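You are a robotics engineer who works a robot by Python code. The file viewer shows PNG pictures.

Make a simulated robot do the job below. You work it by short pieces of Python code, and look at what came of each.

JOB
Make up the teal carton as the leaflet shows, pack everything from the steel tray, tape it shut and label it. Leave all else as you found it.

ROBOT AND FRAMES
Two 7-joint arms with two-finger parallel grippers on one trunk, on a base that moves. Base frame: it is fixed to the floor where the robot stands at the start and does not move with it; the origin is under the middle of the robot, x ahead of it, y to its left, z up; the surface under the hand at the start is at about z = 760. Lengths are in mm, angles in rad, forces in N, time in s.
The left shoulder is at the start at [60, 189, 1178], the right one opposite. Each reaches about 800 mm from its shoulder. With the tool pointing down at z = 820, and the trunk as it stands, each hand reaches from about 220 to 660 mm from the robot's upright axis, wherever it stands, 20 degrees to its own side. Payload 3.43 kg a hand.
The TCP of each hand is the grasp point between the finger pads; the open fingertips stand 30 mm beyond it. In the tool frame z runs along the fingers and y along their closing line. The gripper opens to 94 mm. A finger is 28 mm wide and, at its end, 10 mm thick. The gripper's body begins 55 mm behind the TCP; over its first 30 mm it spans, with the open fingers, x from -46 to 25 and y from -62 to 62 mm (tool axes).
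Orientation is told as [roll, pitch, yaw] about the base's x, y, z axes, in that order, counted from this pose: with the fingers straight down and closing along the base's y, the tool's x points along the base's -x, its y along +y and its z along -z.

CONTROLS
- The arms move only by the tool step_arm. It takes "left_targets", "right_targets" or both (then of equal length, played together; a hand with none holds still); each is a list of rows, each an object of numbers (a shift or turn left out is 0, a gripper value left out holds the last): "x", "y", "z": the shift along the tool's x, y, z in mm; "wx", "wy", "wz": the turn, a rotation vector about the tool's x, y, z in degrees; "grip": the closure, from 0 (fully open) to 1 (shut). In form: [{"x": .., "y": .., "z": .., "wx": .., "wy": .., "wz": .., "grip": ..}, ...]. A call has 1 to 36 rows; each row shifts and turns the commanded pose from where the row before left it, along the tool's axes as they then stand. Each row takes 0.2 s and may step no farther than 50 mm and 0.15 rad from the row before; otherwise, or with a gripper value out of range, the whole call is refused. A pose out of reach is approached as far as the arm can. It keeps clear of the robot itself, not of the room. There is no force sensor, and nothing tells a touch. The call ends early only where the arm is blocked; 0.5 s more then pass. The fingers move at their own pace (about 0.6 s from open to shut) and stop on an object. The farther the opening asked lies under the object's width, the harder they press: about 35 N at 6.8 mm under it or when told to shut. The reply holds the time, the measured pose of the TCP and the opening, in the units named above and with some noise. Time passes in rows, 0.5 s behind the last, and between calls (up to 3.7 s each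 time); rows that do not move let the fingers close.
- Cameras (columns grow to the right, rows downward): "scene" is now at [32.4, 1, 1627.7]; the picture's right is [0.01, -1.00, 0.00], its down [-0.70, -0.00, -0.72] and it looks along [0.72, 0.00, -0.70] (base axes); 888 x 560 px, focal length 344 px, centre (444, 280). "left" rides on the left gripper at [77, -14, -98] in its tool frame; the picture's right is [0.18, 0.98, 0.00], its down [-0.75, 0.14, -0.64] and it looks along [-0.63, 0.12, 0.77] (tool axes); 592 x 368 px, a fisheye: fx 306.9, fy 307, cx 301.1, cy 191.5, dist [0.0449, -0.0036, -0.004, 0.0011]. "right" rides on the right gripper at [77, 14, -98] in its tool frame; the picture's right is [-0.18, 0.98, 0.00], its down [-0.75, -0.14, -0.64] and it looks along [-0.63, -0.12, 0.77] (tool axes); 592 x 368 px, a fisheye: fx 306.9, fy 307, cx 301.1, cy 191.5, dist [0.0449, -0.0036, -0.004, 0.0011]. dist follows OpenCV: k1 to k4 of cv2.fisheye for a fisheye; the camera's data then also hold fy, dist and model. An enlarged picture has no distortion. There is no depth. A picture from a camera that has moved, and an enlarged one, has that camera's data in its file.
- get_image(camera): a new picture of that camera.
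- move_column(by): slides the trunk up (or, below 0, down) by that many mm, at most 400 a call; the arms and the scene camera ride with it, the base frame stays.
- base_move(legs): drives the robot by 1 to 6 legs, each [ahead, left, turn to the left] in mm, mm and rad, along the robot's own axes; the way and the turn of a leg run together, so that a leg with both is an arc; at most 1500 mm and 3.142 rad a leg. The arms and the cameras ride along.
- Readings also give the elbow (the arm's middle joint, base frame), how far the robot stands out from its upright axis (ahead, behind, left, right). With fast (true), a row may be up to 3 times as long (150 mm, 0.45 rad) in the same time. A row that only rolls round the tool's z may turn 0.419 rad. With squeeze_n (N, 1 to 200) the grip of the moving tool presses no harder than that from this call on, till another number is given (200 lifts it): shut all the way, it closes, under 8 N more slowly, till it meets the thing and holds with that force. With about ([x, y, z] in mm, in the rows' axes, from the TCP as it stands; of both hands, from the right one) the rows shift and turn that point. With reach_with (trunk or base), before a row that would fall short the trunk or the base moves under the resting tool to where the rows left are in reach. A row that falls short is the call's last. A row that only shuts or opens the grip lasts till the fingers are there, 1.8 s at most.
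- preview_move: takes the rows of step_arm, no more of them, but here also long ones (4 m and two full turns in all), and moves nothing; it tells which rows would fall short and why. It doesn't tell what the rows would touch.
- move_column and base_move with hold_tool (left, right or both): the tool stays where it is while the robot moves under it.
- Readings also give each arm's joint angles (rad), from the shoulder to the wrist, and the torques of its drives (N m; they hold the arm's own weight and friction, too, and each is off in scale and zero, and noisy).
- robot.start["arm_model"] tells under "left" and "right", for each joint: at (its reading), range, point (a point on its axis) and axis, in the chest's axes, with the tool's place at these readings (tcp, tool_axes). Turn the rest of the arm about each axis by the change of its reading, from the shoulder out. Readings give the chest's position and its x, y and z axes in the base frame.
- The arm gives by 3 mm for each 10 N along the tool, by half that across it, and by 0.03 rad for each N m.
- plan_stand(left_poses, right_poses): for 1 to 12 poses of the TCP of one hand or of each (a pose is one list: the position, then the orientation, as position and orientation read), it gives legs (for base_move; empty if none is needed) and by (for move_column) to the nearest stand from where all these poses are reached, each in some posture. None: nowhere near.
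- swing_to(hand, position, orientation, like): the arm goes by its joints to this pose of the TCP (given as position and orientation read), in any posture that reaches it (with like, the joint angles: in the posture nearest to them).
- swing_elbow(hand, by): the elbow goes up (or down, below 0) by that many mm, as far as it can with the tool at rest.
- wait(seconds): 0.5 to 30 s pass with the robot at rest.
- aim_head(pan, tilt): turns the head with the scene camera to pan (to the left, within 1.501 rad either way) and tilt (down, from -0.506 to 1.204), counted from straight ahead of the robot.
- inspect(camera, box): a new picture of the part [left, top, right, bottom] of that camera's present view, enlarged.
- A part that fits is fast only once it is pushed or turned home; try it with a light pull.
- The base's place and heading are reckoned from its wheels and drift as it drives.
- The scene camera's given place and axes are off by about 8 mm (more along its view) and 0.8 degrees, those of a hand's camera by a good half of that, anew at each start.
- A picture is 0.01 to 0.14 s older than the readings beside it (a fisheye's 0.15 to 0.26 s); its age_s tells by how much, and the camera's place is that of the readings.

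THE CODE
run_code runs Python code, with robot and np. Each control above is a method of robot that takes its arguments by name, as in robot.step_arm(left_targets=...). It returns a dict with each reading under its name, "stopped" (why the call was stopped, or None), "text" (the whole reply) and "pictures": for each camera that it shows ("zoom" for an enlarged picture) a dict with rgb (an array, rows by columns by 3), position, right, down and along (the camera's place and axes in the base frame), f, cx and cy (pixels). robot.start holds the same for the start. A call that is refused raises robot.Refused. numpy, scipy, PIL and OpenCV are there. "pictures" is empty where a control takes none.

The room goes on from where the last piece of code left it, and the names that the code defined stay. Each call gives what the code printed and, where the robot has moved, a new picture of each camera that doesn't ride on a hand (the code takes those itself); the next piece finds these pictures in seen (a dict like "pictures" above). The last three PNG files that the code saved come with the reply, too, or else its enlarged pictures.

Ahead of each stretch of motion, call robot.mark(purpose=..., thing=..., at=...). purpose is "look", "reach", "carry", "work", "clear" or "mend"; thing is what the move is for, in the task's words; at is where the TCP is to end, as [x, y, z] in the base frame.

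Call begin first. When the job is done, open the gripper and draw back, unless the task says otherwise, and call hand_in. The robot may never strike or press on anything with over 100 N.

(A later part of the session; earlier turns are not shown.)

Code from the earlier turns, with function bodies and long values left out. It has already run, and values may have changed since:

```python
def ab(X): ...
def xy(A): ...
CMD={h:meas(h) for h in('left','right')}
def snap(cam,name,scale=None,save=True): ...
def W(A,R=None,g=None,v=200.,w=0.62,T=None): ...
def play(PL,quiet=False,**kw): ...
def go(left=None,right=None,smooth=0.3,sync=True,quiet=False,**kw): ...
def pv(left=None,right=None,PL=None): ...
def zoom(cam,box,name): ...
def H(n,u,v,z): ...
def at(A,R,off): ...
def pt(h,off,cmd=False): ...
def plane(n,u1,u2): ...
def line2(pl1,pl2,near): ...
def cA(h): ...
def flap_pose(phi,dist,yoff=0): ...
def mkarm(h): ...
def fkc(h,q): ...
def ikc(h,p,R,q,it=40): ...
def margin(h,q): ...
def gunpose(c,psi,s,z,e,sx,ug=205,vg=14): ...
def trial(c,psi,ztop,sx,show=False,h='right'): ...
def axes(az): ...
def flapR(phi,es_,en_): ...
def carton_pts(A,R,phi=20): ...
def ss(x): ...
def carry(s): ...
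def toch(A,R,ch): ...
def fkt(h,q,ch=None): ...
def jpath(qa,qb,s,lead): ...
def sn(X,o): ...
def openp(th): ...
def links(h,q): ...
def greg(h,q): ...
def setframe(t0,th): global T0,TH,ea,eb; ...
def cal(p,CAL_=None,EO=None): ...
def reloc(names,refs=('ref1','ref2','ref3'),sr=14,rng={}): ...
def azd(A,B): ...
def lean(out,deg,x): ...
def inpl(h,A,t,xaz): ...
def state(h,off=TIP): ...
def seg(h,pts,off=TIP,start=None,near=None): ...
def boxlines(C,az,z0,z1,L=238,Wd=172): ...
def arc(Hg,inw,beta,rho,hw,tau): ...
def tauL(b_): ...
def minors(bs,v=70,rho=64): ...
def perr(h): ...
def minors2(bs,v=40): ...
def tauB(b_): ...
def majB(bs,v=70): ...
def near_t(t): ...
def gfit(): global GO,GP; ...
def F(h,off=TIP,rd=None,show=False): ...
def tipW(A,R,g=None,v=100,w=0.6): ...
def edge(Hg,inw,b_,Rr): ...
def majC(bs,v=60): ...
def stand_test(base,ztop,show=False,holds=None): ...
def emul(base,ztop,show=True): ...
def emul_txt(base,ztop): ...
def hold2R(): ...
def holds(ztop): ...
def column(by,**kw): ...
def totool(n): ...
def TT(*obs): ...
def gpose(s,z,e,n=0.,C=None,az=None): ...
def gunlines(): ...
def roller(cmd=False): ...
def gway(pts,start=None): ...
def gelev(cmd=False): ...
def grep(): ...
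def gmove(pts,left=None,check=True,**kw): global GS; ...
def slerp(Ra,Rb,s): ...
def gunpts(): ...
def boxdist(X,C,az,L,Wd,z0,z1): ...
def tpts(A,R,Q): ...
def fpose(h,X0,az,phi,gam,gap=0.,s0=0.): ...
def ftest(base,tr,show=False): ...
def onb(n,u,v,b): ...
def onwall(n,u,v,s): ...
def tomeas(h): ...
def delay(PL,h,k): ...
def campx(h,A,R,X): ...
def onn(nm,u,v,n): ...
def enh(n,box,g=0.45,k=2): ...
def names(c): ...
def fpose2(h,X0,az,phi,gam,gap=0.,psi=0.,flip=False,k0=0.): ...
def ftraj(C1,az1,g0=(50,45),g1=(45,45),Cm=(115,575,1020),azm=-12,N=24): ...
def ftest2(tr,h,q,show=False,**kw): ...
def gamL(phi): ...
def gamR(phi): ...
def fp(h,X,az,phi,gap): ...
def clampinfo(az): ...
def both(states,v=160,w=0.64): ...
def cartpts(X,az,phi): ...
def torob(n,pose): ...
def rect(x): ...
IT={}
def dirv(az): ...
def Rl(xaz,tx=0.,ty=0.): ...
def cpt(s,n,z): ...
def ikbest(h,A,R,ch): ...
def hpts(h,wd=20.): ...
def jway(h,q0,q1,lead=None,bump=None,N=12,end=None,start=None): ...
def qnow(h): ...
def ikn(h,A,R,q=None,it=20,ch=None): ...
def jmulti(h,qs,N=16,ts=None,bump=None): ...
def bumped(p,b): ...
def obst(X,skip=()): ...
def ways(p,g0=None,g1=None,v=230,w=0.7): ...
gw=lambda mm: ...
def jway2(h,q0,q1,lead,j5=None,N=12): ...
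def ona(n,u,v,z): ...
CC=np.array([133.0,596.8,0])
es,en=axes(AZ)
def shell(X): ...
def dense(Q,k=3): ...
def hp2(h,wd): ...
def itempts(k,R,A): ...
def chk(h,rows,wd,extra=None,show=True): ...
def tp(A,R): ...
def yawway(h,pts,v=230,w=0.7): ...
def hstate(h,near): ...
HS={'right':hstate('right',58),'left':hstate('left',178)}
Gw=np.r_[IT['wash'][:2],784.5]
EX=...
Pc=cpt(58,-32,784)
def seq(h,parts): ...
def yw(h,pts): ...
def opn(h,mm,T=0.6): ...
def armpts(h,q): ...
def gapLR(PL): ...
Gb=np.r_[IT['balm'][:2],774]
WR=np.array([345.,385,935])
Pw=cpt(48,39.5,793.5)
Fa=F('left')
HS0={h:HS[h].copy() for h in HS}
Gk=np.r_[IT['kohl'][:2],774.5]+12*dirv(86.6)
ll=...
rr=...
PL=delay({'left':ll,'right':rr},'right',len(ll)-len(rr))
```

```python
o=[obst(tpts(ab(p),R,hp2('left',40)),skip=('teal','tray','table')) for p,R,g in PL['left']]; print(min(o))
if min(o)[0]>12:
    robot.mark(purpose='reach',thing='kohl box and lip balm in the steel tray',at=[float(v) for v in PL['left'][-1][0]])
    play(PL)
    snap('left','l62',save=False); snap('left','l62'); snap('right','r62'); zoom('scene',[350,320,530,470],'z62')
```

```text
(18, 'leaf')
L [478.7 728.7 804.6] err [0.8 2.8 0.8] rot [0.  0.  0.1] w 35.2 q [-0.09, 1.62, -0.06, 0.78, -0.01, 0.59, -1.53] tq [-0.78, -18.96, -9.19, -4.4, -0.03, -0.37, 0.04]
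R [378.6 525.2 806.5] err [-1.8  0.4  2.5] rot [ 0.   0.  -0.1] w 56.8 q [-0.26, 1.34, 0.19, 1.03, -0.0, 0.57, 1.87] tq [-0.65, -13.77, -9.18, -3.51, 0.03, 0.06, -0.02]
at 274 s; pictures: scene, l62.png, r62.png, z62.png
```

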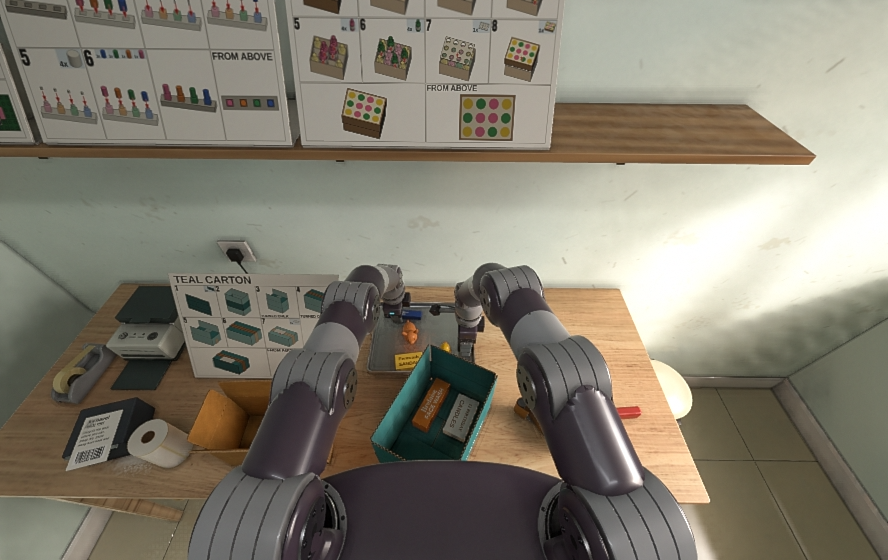

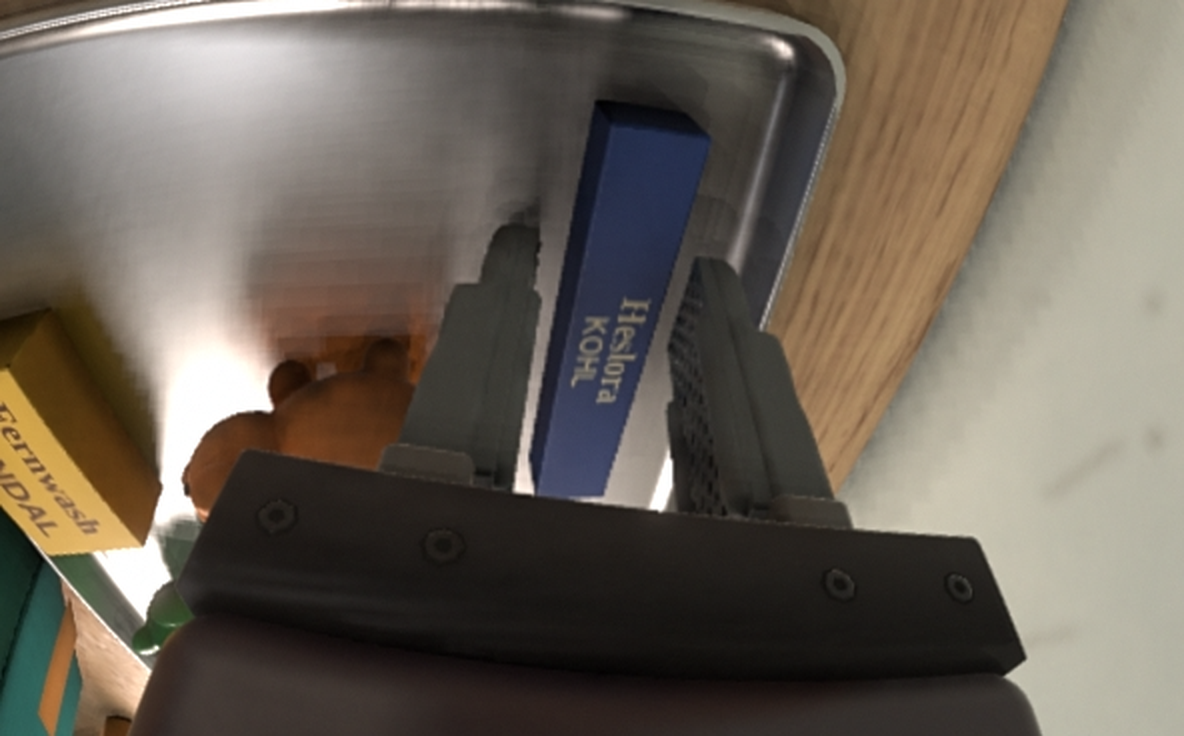

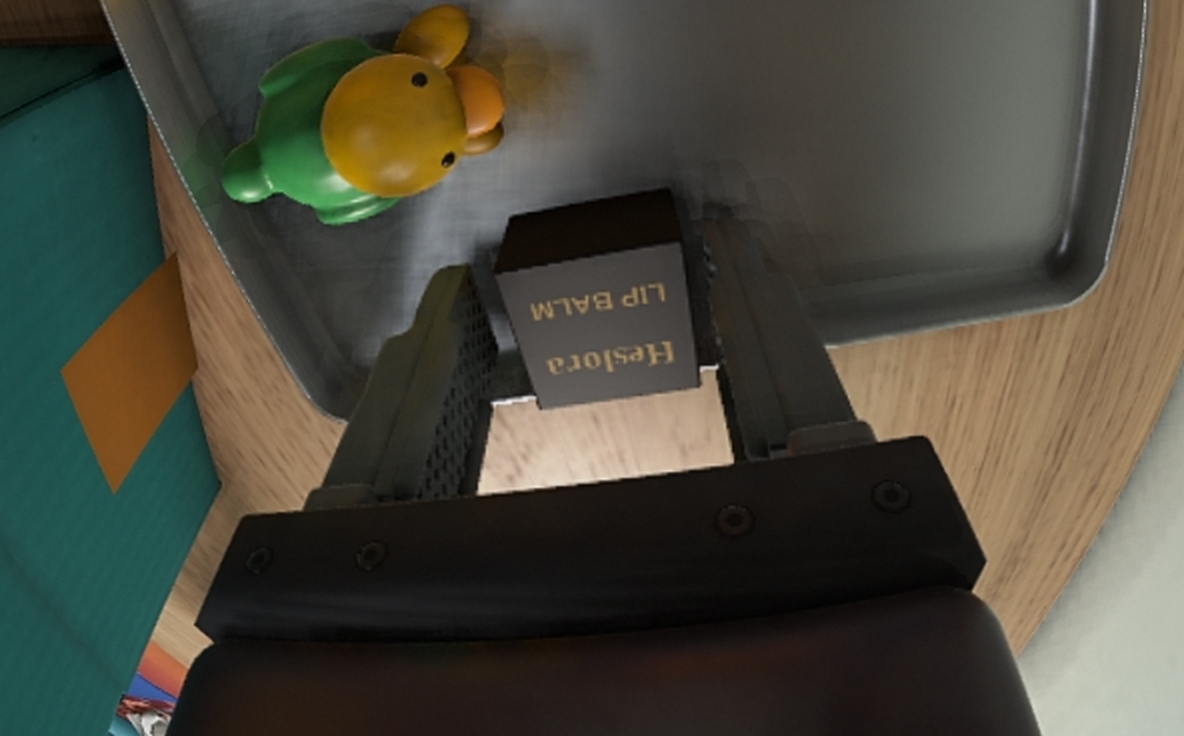

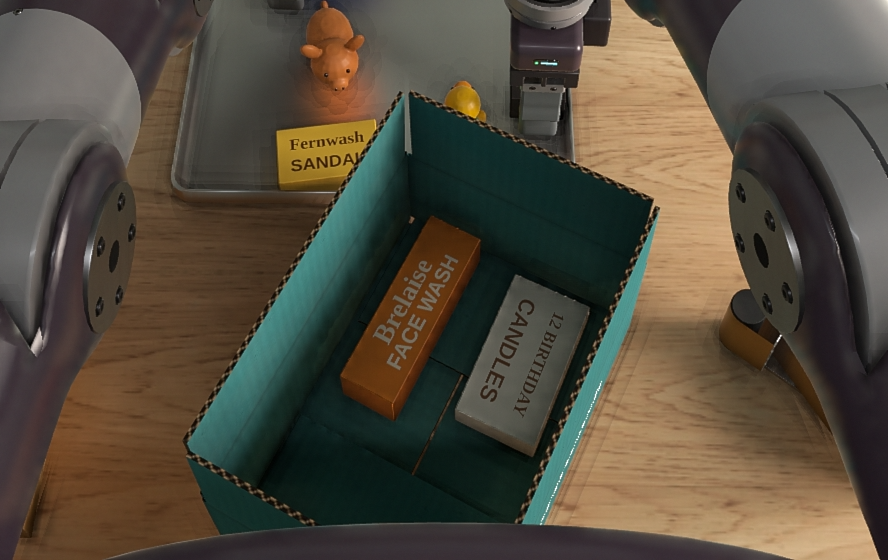

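```python
print('wash',[sn(H('z62',u,v,806.5),CC).round(0).tolist() for u,v in [(434,215),(481,238),(393,402),(341,377)]],'candles',[sn(H('z62',u,v,790),CC).round(0).tolist() for u,v in [(516,275),(590,305),(536,437),(456,404)]])
go(left=[W(None,None,g=1.0,T=0.2)],right=[W(None,None,g=1.0,T=0.2)],smooth=0.0,squeeze_n=14)
HS['left'][6]=1; HS['right'][6]=1
EX={'right':itempts('balm',CMD['right'][1],tomeas('right')[0]),'left':itempts('kohl',CMD['left'][1],tomeas('left')[0])}
Pb=cpt(56,-27,804)
HS0={h:HS[h].copy() for h in HS}
rr=seq('right',[(yw('right',[(Gb+[0,0,50],88,0,0,1,130),([325,535,985],112,-3,-3,1,230),(Pb*[1,1,0]+[0,0,988],153,0,-8,1,230),(Pb+[0,0,110],153,0,-8,1,200),(Pb+[0,0,20],153,0,-8,1,150),(Pb,153,0,-8,1,50)]),0.3)])
PL={'right':rr}; chk('right',rr,41,EX['right']); pv(PL=PL)
```

```text
wash [[111.0, 63.0, 806.0], [111.0, 27.0, 806.0], [-13.0, 27.0, 807.0], [-15.0, 65.0, 806.0]] candles [[105.0, -4.0, 790.0], [109.0, -58.0, 790.0], [15.0, -61.0, 790.0], [9.0, -7.0, 790.0]]
L [479.2 728.5 803.4] err [ 1.2  2.6 -0.4] rot [-0.1  0.3  0.2] w 22.6 q [-0.09, 1.63, -0.07, 0.76, -0.01, 0.61, -1.53] tq [-0.54, -18.49, -9.53, -4.87, 0.0, -0.37, 0.08]
R [378.5 526.4 804.2] err [-2.   1.6  0.2] rot [-0.2  0.2 -0. ] w 41.1 q [-0.26, 1.35, 0.18, 1.03, -0.0, 0.58, 1.87] tq [-0.74, -13.64, -9.22, -3.77, 0.07, 0.04, -0.01]
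right shell [64, 64, 60, 51, 62, 55, 45, 32, 27, 26, 29, 40, 27, 22, 22, 7, 7, 7, 7, 7]
  j5 [-0.0, -0.0, 0.0, 0.0, 0.1, 0.1, 0.1, 0.0, -0.0, -0.0, -0.1, -0.1, -0.2, -0.2, -0.2, -0.3, -0.3, -0.4, -0.4, -0.4]
  j6 [0.6, 0.6, 0.61, 0.63, 0.67, 0.73, 0.76, 0.73, 0.68, 0.64, 0.59, 0.54, 0.45, 0.36, 0.3, 0.25, 0.22, 0.2, 0.2, 0.19] j7 [1.86, 1.42]
rows 20 every row is in reach
at 275 s; pictures: scene
```

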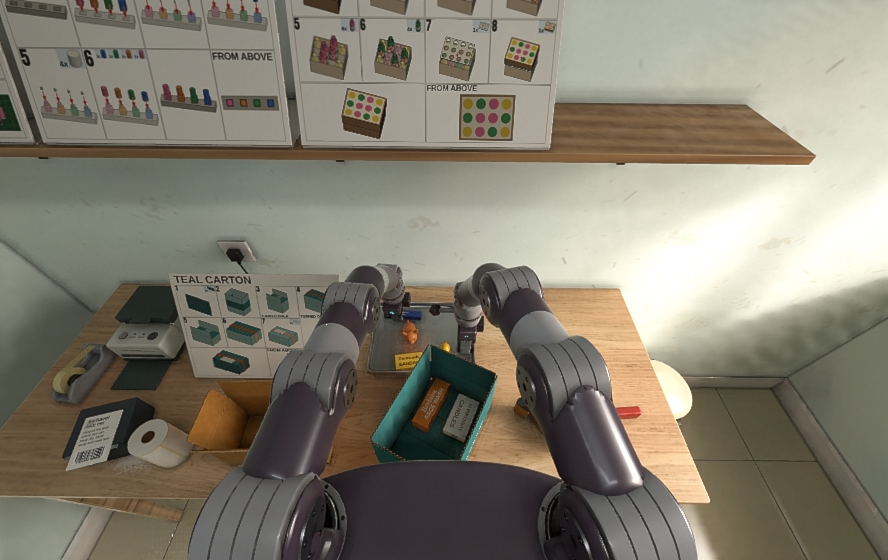

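```python
HS['right']=HS0['right'].copy(); Pb=cpt(56,-26,802.5)
rr=seq('right',[(yw('right',[(Gb+[0,0,50],88,0,0,1,130),([325,535,985],112,-3,-3,1,230),(Pb*[1,1,0]+[0,0,988],153,0,-8,1,230),(Pb+[0,0,110],153,0,-8,1,200),(Pb+[0,0,20],153,0,-8,1,150),(Pb,153,0,-8,1,50)]),0.3)])
robot.mark(purpose='carry',thing='lip balm into the teal carton',at=[float(v) for v in rr[-1][0]])
Fa=F('right'); play({'right':rr}); print(F('right')-Fa)
snap('right','r63',save=False); snap('right','r63')
HS0={h:HS[h].copy() for h in HS}
rr=seq('right',[(opn('right',52,0.5),0.0),(yw('right',[(Pb+[0,0,40],153,0,-8,gw(52),120),(Pb*[1,1,0]+[0,0,975],153,0,-8,gw(52),230),([265,440,985],205,0,0,gw(70),230),([335,385,975],300,0,0,gw(86),230)]),0.3)])
Pk=cpt(34,42,818.5)
ll=seq('left',[(yw('left',[(Gk+[-5,0,45],86.6,0,12,1,110),([385,705,975],108,0,13,1,230),(Pk*[1,1,0]+[0,0,990],153,0,18,1,200),(Pk+[0,0,100],153,0,18,1,200),(Pk+[0,0,20],153,0,18,1,150),(Pk,153,0,18,1,50)]),0.3)])
PL=delay({'left':ll,'right':rr},'left',6)
chk('right',PL['right'],63); chk('left',PL['left'],20,EX['left']); print(gapLR(PL)); pv(PL=PL)
```

```text
R [171.6 553.8 833.3] err [-1.4  1.9  1.1] rot [ 0.   0.1 -0.2] w 41.3 q [-0.56, 0.83, 0.61, 1.62, -0.35, 0.21, 1.39] tq [-0.44, -11.08, -6.94, -1.46, -0.01, 0.16, 0.05]
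[-1.   0.4 -0.1]
right shell [8, 8, 8, 8, 8, 12, 12, 20, 34, 33, 29, 29, 32, 34, 41, 47, 50, 55, 62, 68, 73, 78, 85, 94, 103, 114, 124, 128]
  j5 [-0.4, -0.4, -0.4, -0.3, -0.3, -0.3, -0.2, -0.2, -0.2, -0.2, -0.2, -0.1, -0.1, -0.1, -0.0, 0.0, 0.0, 0.0, 0.0, 0.0, 0.0, 0.0, 0.0, 0.0, 0.0, 0.0, 0.0, 0.0]
  j6 [0.21, 0.21, 0.21, 0.22, 0.24, 0.29, 0.37, 0.47, 0.5, 0.48, 0.46, 0.44, 0.44, 0.46, 0.49, 0.5, 0.51, 0.53, 0.54, 0.55, 0.56, 0.57, 0.58, 0.59, 0.61, 0.62, 0.63, 0.64] j7 [1.37, -2.13]
left shell [143, 143, 143, 143, 143, 143, 142, 141, 132, 115, 97, 94, 100, 75, 47, 31, 26, 28, 19, 15, 15, 15, 9, 9, 9, 9, 9, 9]
  j5 [-0.0, -0.0, -0.0, -0.0, -0.0, -0.0, -0.0, -0.0, -0.0, -0.1, -0.1, -0.2, -0.3, -0.4, -0.5, -0.6, -0.6, -0.6, -0.6, -0.7, -0.8, -0.8, -0.9, -0.9, -1.0, -1.0, -1.0, -1.0]
  j6 [0.61, 0.61, 0.61, 0.61, 0.61, 0.61, 0.6, 0.58, 0.54, 0.48, 0.44, 0.45, 0.45, 0.43, 0.43, 0.46, 0.5, 0.56, 0.56, 0.49, 0.44, 0.41, 0.39, 0.38, 0.37, 0.37, 0.37, 0.37] j7 [-1.53, 1.21]
[79, 79, 79, 78, 78, 71, 64, 65, 74, 85, 97, 106, 107, 95, 84, 74, 62, 58, 67, 87, 88, 93, 98, 100, 102, 103, 104, 104]
rows 28 every row is in reach
at 280 s; pictures: scene, r63.png
```

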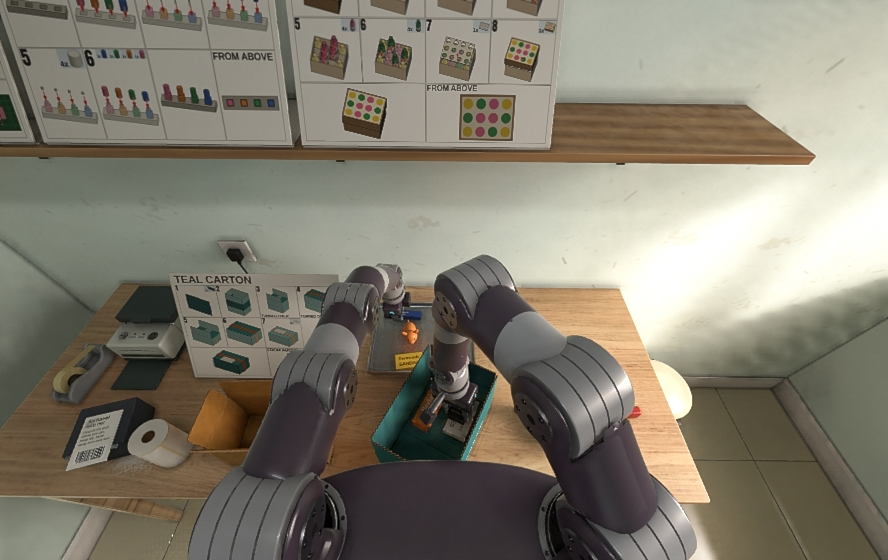

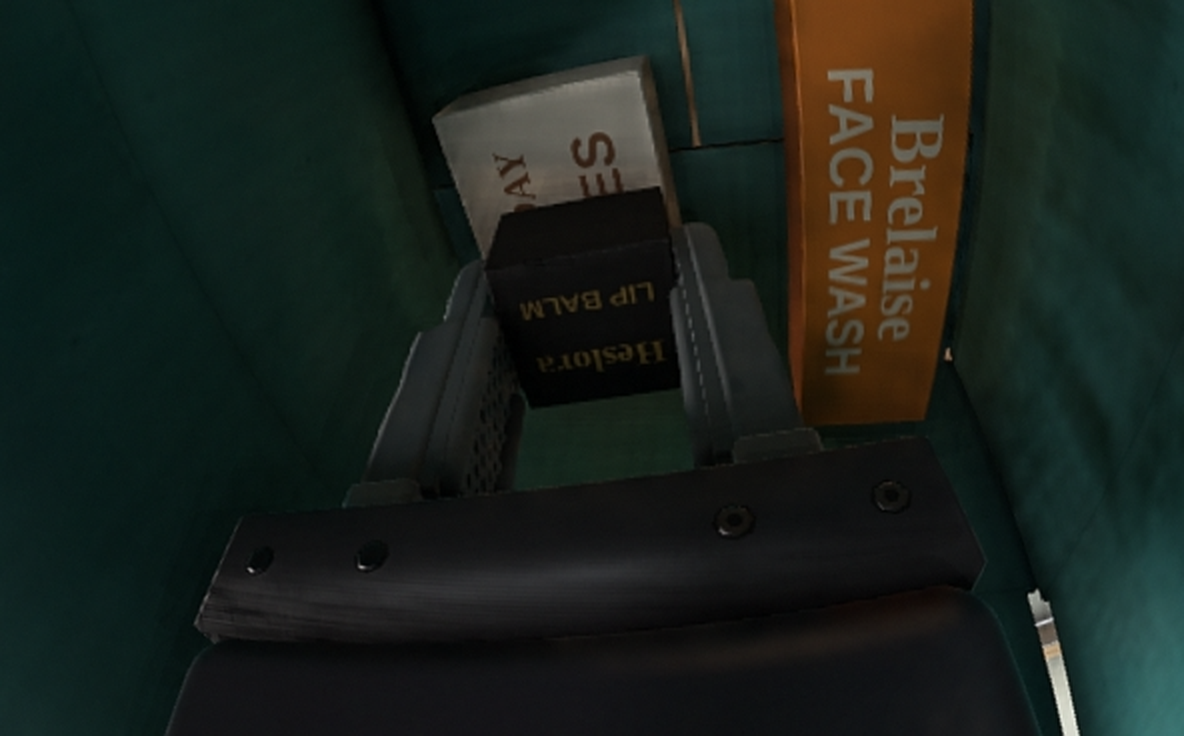

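```python
for h in HS: HS[h]=HS0[h].copy()
rr=seq('right',[(yw('right',[(Pb-[0,0,2],153,0,-8,gw(52),3.5)]),0.0)])
ll=seq('left',[(yw('left',[(Gk+[-5,0,45],86.6,0,12,1,110)]),0.2)])
robot.mark(purpose='carry',thing='kohl box into the teal carton',at=[float(v) for v in xy(tp(Pk,Rl(153,0,18)))])
play({'left':ll,'right':rr})
snap('left','l64',save=False); snap('left','l64')
```

```text
L [473.7 728.2 848.6] err [ 0.7  2.3 -0.2] rot [-0.2  0.3  0. ] w 22.3 q [-0.09, 1.44, -0.02, 0.95, -0.01, 0.56, -1.53] tq [-0.67, -18.69, -9.91, -4.54, 0.07, -0.37, 0.02]
R [171.7 552.8 831.2] err [-1.2  0.9  1. ] rot [-0.1  0.1 -0.2] w 52.3 q [-0.56, 0.83, 0.61, 1.62, -0.35, 0.21, 1.39] tq [-0.42, -10.73, -7.06, -1.35, 0.02, 0.26, -0.02]
at 281 s; pictures: scene, l64.png
```

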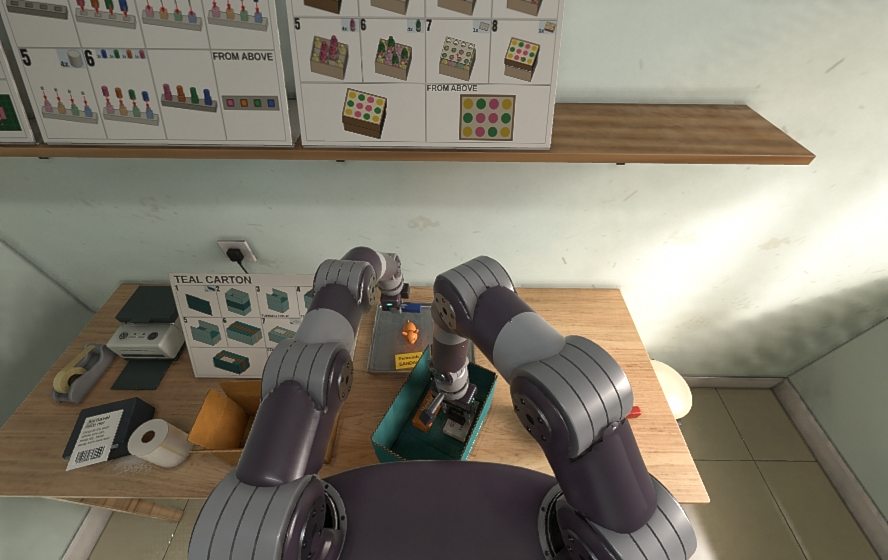

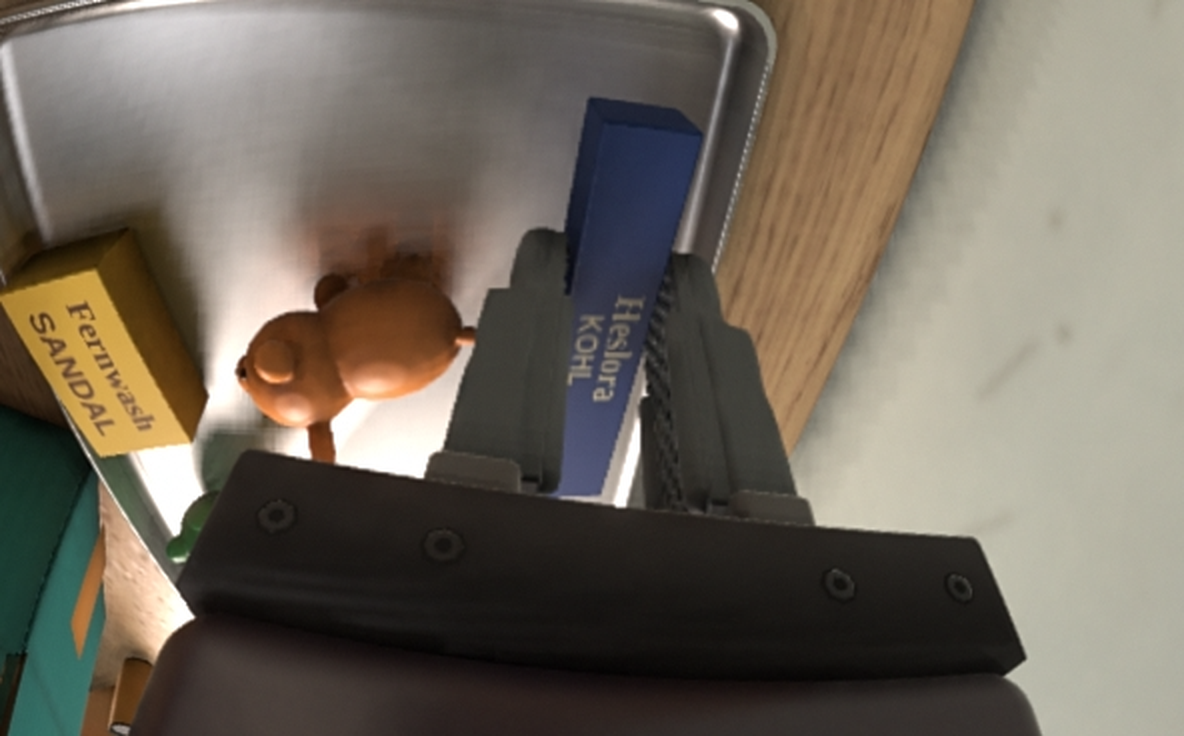

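```python
rr=seq('right',[(yw('right',[(Pb+[0,0,40],153,0,-8,gw(52),120),(Pb*[1,1,0]+[0,0,975],153,0,-8,gw(52),230),([265,440,985],205,0,0,gw(70),230),([335,385,975],300,0,0,gw(86),230)]),0.3)])
Pk=cpt(34,42,817.5)
ll=seq('left',[(yw('left',[([385,705,975],108,0,13,1,200),(Pk*[1,1,0]+[0,0,990],153,0,17,1,200),(Pk+[0,0,100],153,0,17,1,200),(Pk+[0,0,20],153,0,17,1,150),(Pk,153,0,17,1,50)]),0.3)])
PL=delay({'left':ll,'right':rr},'left',5)
m=chk('left',PL['left'],20,EX['left'],show=False); g_=gapLR(PL); print(m,min(g_)); pv(PL=PL)
if m>=6 and min(g_)>40:
    Fa=F('left'); play(PL); print(F('left')-Fa)
    snap('left','l65',save=False); snap('left','l65')
```

```text
7 64
rows 25 every row is in reach
L [179.9 614.1 844.6] err [ 1.5  3.1 -1.6] rot [ 0.  -0.  -0.1] w 22.3 q [-0.71, 0.6, 1.03, 1.32, -0.85, 0.39, 1.07] tq [-0.07, -12.41, -6.77, -1.97, 0.08, 0.27, -0.03]
R [ 332.5  385.9 1005.9] err [-2.5  0.9  0.9] rot [ 0.2 -0.1 -0.3] w 86.0 q [0.04, 0.66, 0.26, 1.6, 0.01, 0.63, -2.13] tq [-0.52, -11.53, -8.86, -3.54, 0.04, 0.01, -0.01]
[-1.2  0.   2.8]
at 287 s; pictures: scene, l65.png
```

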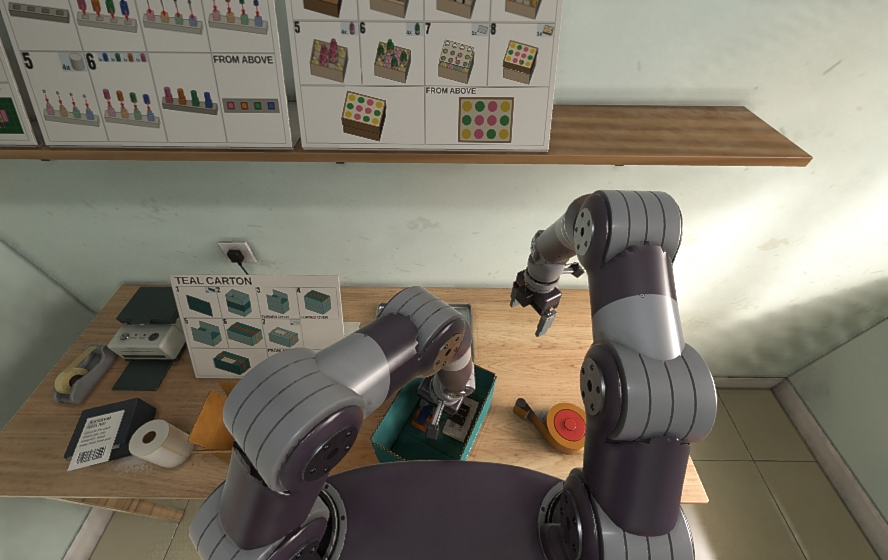

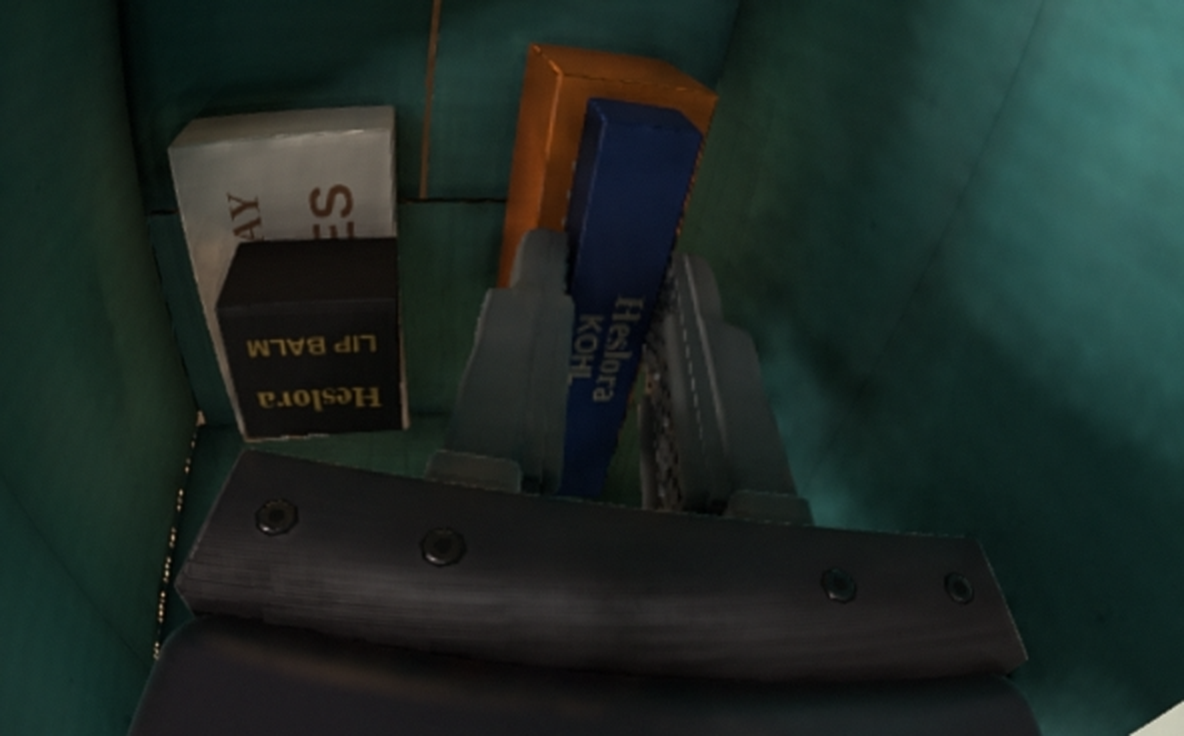

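```python
Gp=np.array([423.,688.5,775])
ll=seq('left',[(yw('left',[(Pk,153,0,17,gw(34),2)])+[W(None,None,T=0.4)],0.0),(yw('left',[(Pk+[0,0,35],153,0,17,gw(34),120),(Pk*[1,1,0]+[0,0,975],153,0,17,gw(36),230),([320,665,982],175,5,6,gw(48),230),(Gp+[-14,-3,130],194,5,0,gw(54),230),(Gp+[-3,0,50],194,5,0,gw(54),200),(Gp,194,5,0,gw(54),80)]),0.3)])
PL={'left':ll}; m=chk('left',ll,40); pv(PL=PL)
if m>=6:
    robot.mark(purpose='reach',thing='toy pig in the steel tray',at=[float(v) for v in ll[-1][0]])
    play(PL); snap('left','l66',save=False); snap('left','l66'); zoom('scene',[350,300,530,470],'z66')
```

```text
left shell [7, 7, 7, 7, 7, 12, 13, 27, 33, 26, 30, 54, 87, 71, 54, 43, 45, 46, 47, 47]
  j5 [-0.8, -0.8, -0.8, -0.8, -0.8, -0.7, -0.6, -0.5, -0.5, -0.4, -0.2, -0.2, -0.1, -0.1, -0.1, -0.1, -0.1, -0.1, -0.1, -0.1]
  j6 [0.39, 0.39, 0.39, 0.39, 0.41, 0.44, 0.5, 0.55, 0.56, 0.57, 0.59, 0.6, 0.63, 0.65, 0.63, 0.62, 0.62, 0.62, 0.62, 0.62] j7 [1.06, 0.47]
rows 20 every row is in reach
L [422.1 690.  804.8] err [ 1.6  2.1 -0.1] rot [ 0.1  0.  -0.1] w 53.3 q [-0.18, 1.36, 0.35, 0.72, -0.06, 0.63, 0.47] tq [-0.48, -18.55, -8.84, -3.82, 0.03, -0.26, 0.03]
at 292 s; pictures: scene, l66.png, z66.png
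```

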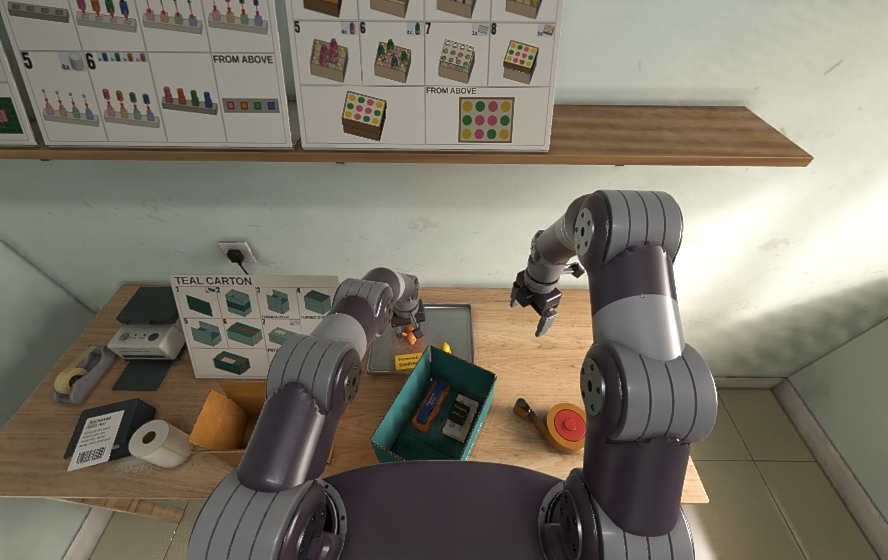

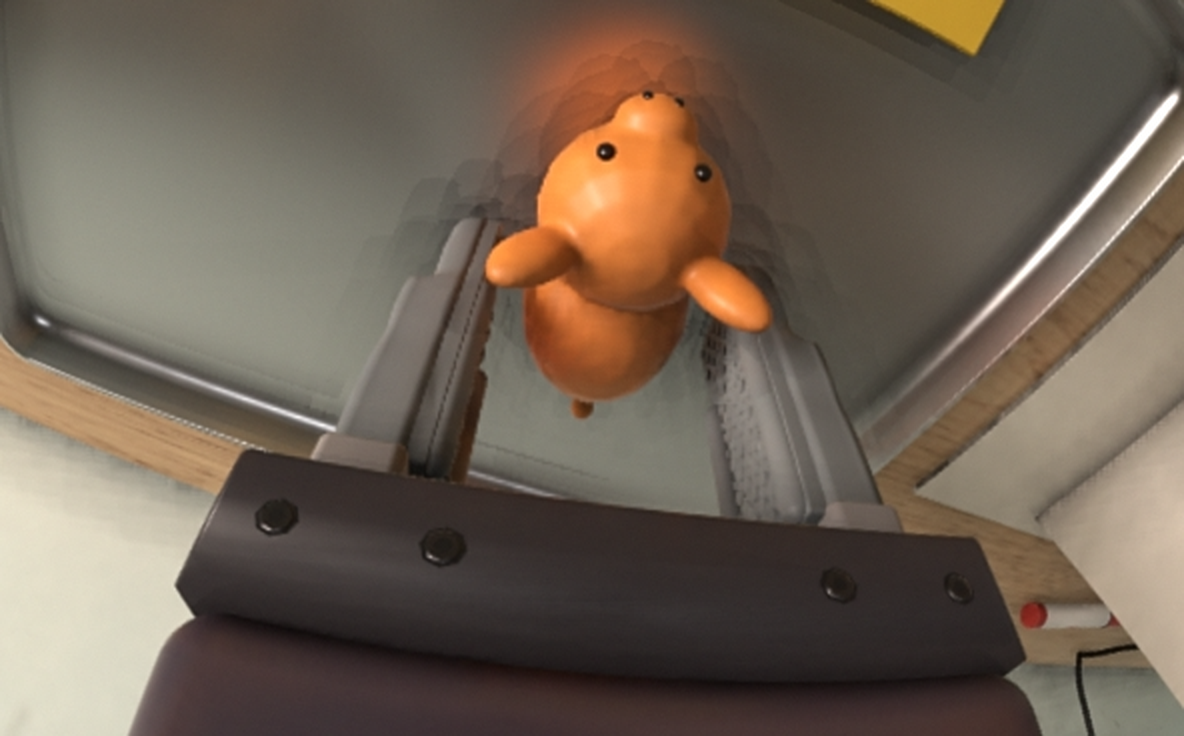

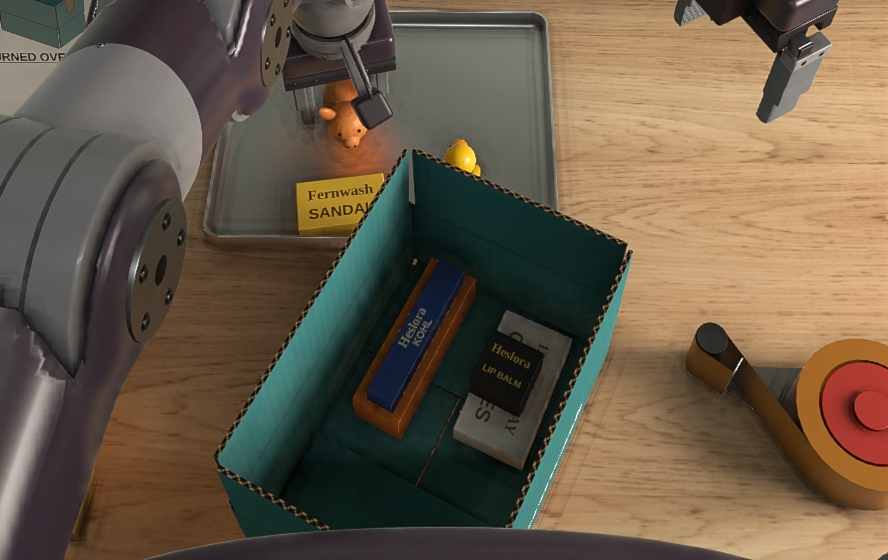

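```python
go(left=[W(None,None,g=1.0,T=0.2)],smooth=0.0,squeeze_n=14); HS['left'][6]=1
EXp=np.array([[x,y,z] for x,y,z in[(54,0,20),(-27,0,12),(28,27,-8),(28,-27,-8),(15,17,41),(15,-17,41),(-15,17,41),(-15,-17,41)]],float)
Pp=cpt(-15,-31,779.5)
ll=seq('left',[(yw('left',[(Gp+[-2,0,50],194,5,0,1,130),([375,668,985],178,3,-3,1,230),(Pp*[1,1,0]+[0,0,988],153,-3,-11,1,230),(Pp+[0,0,120],153,-3,-11,1,200),(Pp+[0,0,22],153,-3,-11,1,150),(Pp,153,-3,-11,1,50)]),0.3)])
PL={'left':ll}; m=chk('left',ll,36,EXp); pv(PL=PL)
```

```text
L [422.4 689.8 804.5] err [ 2.   2.  -0.4] rot [ 0.1 -0.1 -0.1] w 36.5 q [-0.18, 1.36, 0.35, 0.72, -0.07, 0.63, 0.47] tq [-0.9, -18.09, -8.71, -3.82, 0.11, -0.29, -0.01]
left shell [47, 46, 42, 59, 77, 70, 60, 29, 27, 28, 49, 59, 34, 23, 22, 10, 7, 7, 7, 7, 7]
  j5 [-0.1, -0.1, -0.0, -0.0, 0.0, 0.1, 0.1, 0.1, 0.2, 0.3, 0.3, 0.4, 0.5, 0.7, 0.8, 0.9, 1.0, 1.0, 1.0, 1.1, 1.1]
  j6 [0.63, 0.63, 0.62, 0.63, 0.66, 0.7, 0.69, 0.62, 0.57, 0.52, 0.48, 0.45, 0.39, 0.32, 0.28, 0.25, 0.24, 0.23, 0.23, 0.23, 0.23] j7 [0.48, -0.92]
rows 21 every row is in reach
at 293 s; pictures: scene
```

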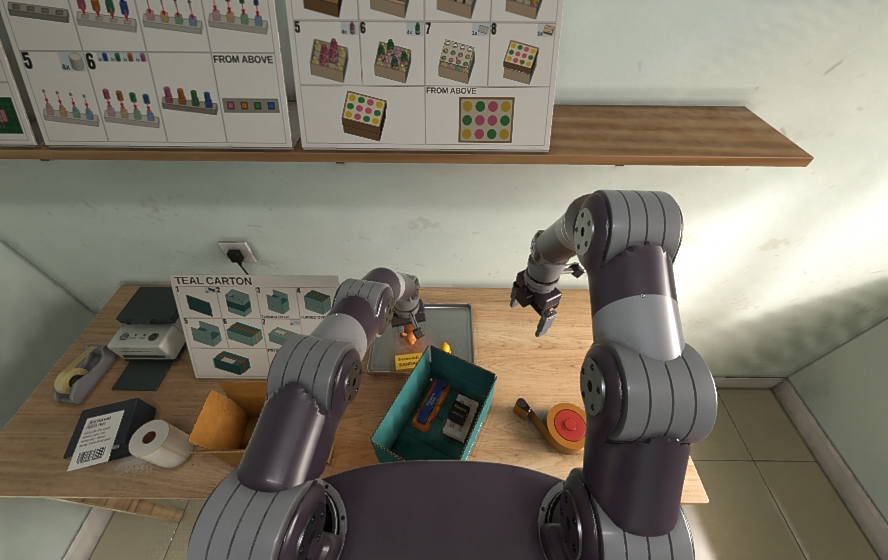

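```python
robot.mark(purpose='carry',thing='toy pig into the teal carton',at=[float(v) for v in ll[-1][0]])
Fa=F('left'); play(PL); print(F('left')-Fa)
snap('left','l67',save=False); snap('left','l67'); zoom('scene',[350,300,530,470],'z67')
```

```text
L [109.4 582.3 808.3] err [-0.2  1.9 -0.6] rot [-0.  -0.2 -0. ] w 36.5 q [-0.61, 0.48, 1.35, 1.19, 0.92, 0.24, -0.78] tq [-0.42, -11.93, -6.0, -1.59, 0.17, 0.02, 0.01]
[-0.6 -0.7  0.4]
at 298 s; pictures: scene, l67.png, z67.png
```

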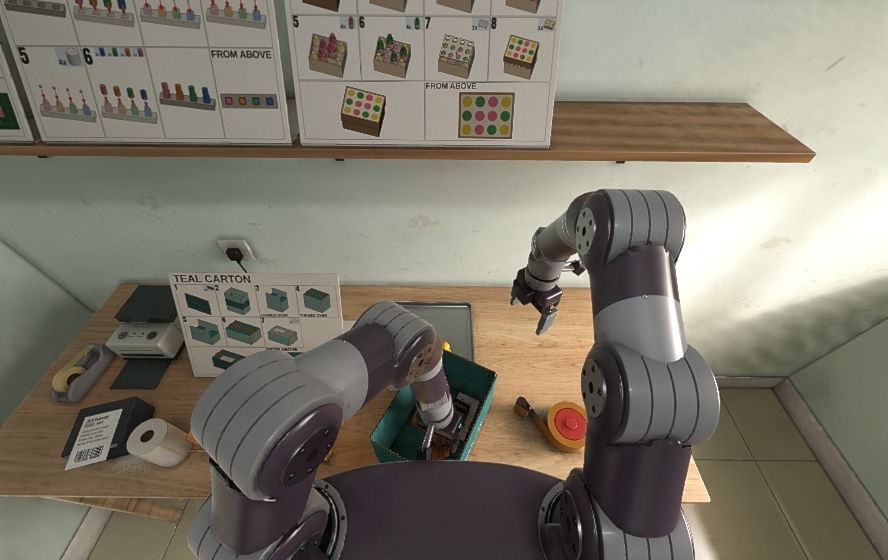

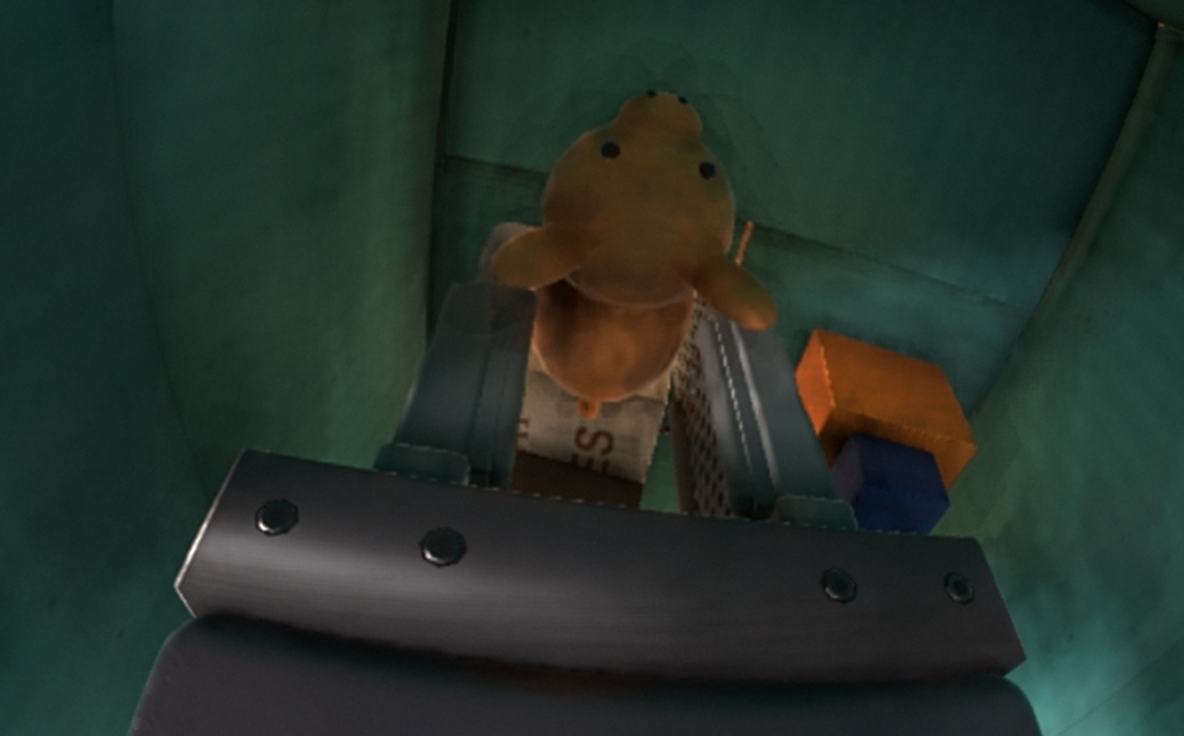

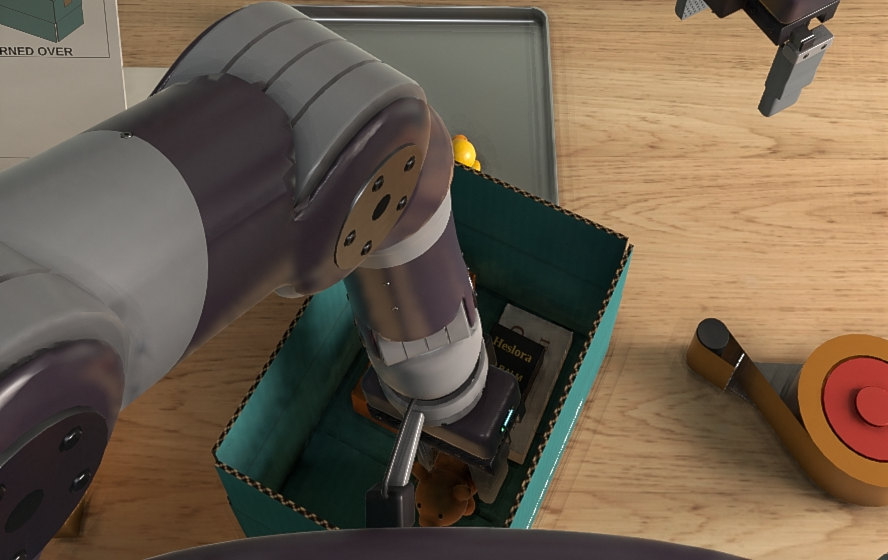

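```python
Pp2=Pp+4*es-[0,0,1.5]
WL=np.array([150.,845,1000])
ll=seq('left',[(yw('left',[(Pp2,153,-3,-11,1,15),(Pp2,153,-3,-11,gw(54),2)])+[W(None,None,T=0.5)],0.0),(yw('left',[(Pp2+[0,0,45],153,-3,-11,gw(54),120),(Pp2*[1,1,0]+[0,0,978],153,-3,-11,gw(54),230),(WL,160,0,0,1,230)]),0.3)])
x=IT['sandal']; Gs=np.r_[x[:2],775]+4*dirv(8.6)
rr=seq('right',[(yw('right',[([345,560,990],345,0,0,gw(88),230),(Gs+[8,0,185],368.6,0,0,gw(88),200),(Gs+[0,0,50],368.6,0,0,gw(88),200),(Gs,368.6,0,0,gw(88),80)]),0.3)])
PL=delay({'left':ll,'right':rr},'right',10)
chk('left',PL['left'],54); chk('right',PL['right'],88); print(gapLR(PL)); pv(PL=PL)
```

```text
left shell [7, 7, 7, 7, 7, 7, 7, 13, 15, 31, 50, 31, 47, 47, 69, 101, 115, 115, 115, 115, 115, 115, 115, 115, 115, 115, 115]
  j5 [0.9, 0.9, 0.9, 0.9, 0.9, 0.9, 0.9, 0.8, 0.6, 0.5, 0.4, 0.4, 0.3, 0.2, 0.1, 0.0, 0.0, 0.0, 0.0, 0.0, 0.0, 0.0, 0.0, 0.0, 0.0, 0.0, 0.0]
  j6 [0.25, 0.25, 0.25, 0.25, 0.25, 0.25, 0.26, 0.29, 0.34, 0.4, 0.41, 0.39, 0.37, 0.37, 0.36, 0.37, 0.37, 0.36, 0.36, 0.36, 0.36, 0.36, 0.36, 0.35, 0.35, 0.35, 0.35] j7 [-0.77, -0.61]
right shell [125, 125, 125, 125, 125, 125, 125, 125, 125, 125, 120, 110, 103, 99, 94, 79, 67, 60, 44, 42, 40, 28, 21, 20, 20, 20, 20]
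  j5 [-0.0, -0.0, -0.0, -0.0, -0.0, -0.0, -0.0, -0.0, -0.0, -0.0, -0.0, -0.0, -0.0, -0.0, -0.0, -0.0, -0.0, -0.0, -0.0, -0.0, -0.0, -0.0, -0.0, -0.0, -0.0, -0.0, -0.0]
  j6 [0.66, 0.65, 0.65, 0.65, 0.65, 0.65, 0.65, 0.65, 0.65, 0.65, 0.65, 0.66, 0.68, 0.7, 0.73, 0.77, 0.79, 0.81, 0.83, 0.83, 0.77, 0.71, 0.67, 0.66, 0.65, 0.65, 0.65] j7 [-2.13, -2.7]
[160, 160, 160, 160, 158, 155, 152, 151, 149, 151, 167, 183, 196, 207, 218, 225, 208, 176, 144, 127, 125, 122, 119, 119, 118, 118, 118]
rows 27 every row is in reach
at 298 s; pictures: scene
```

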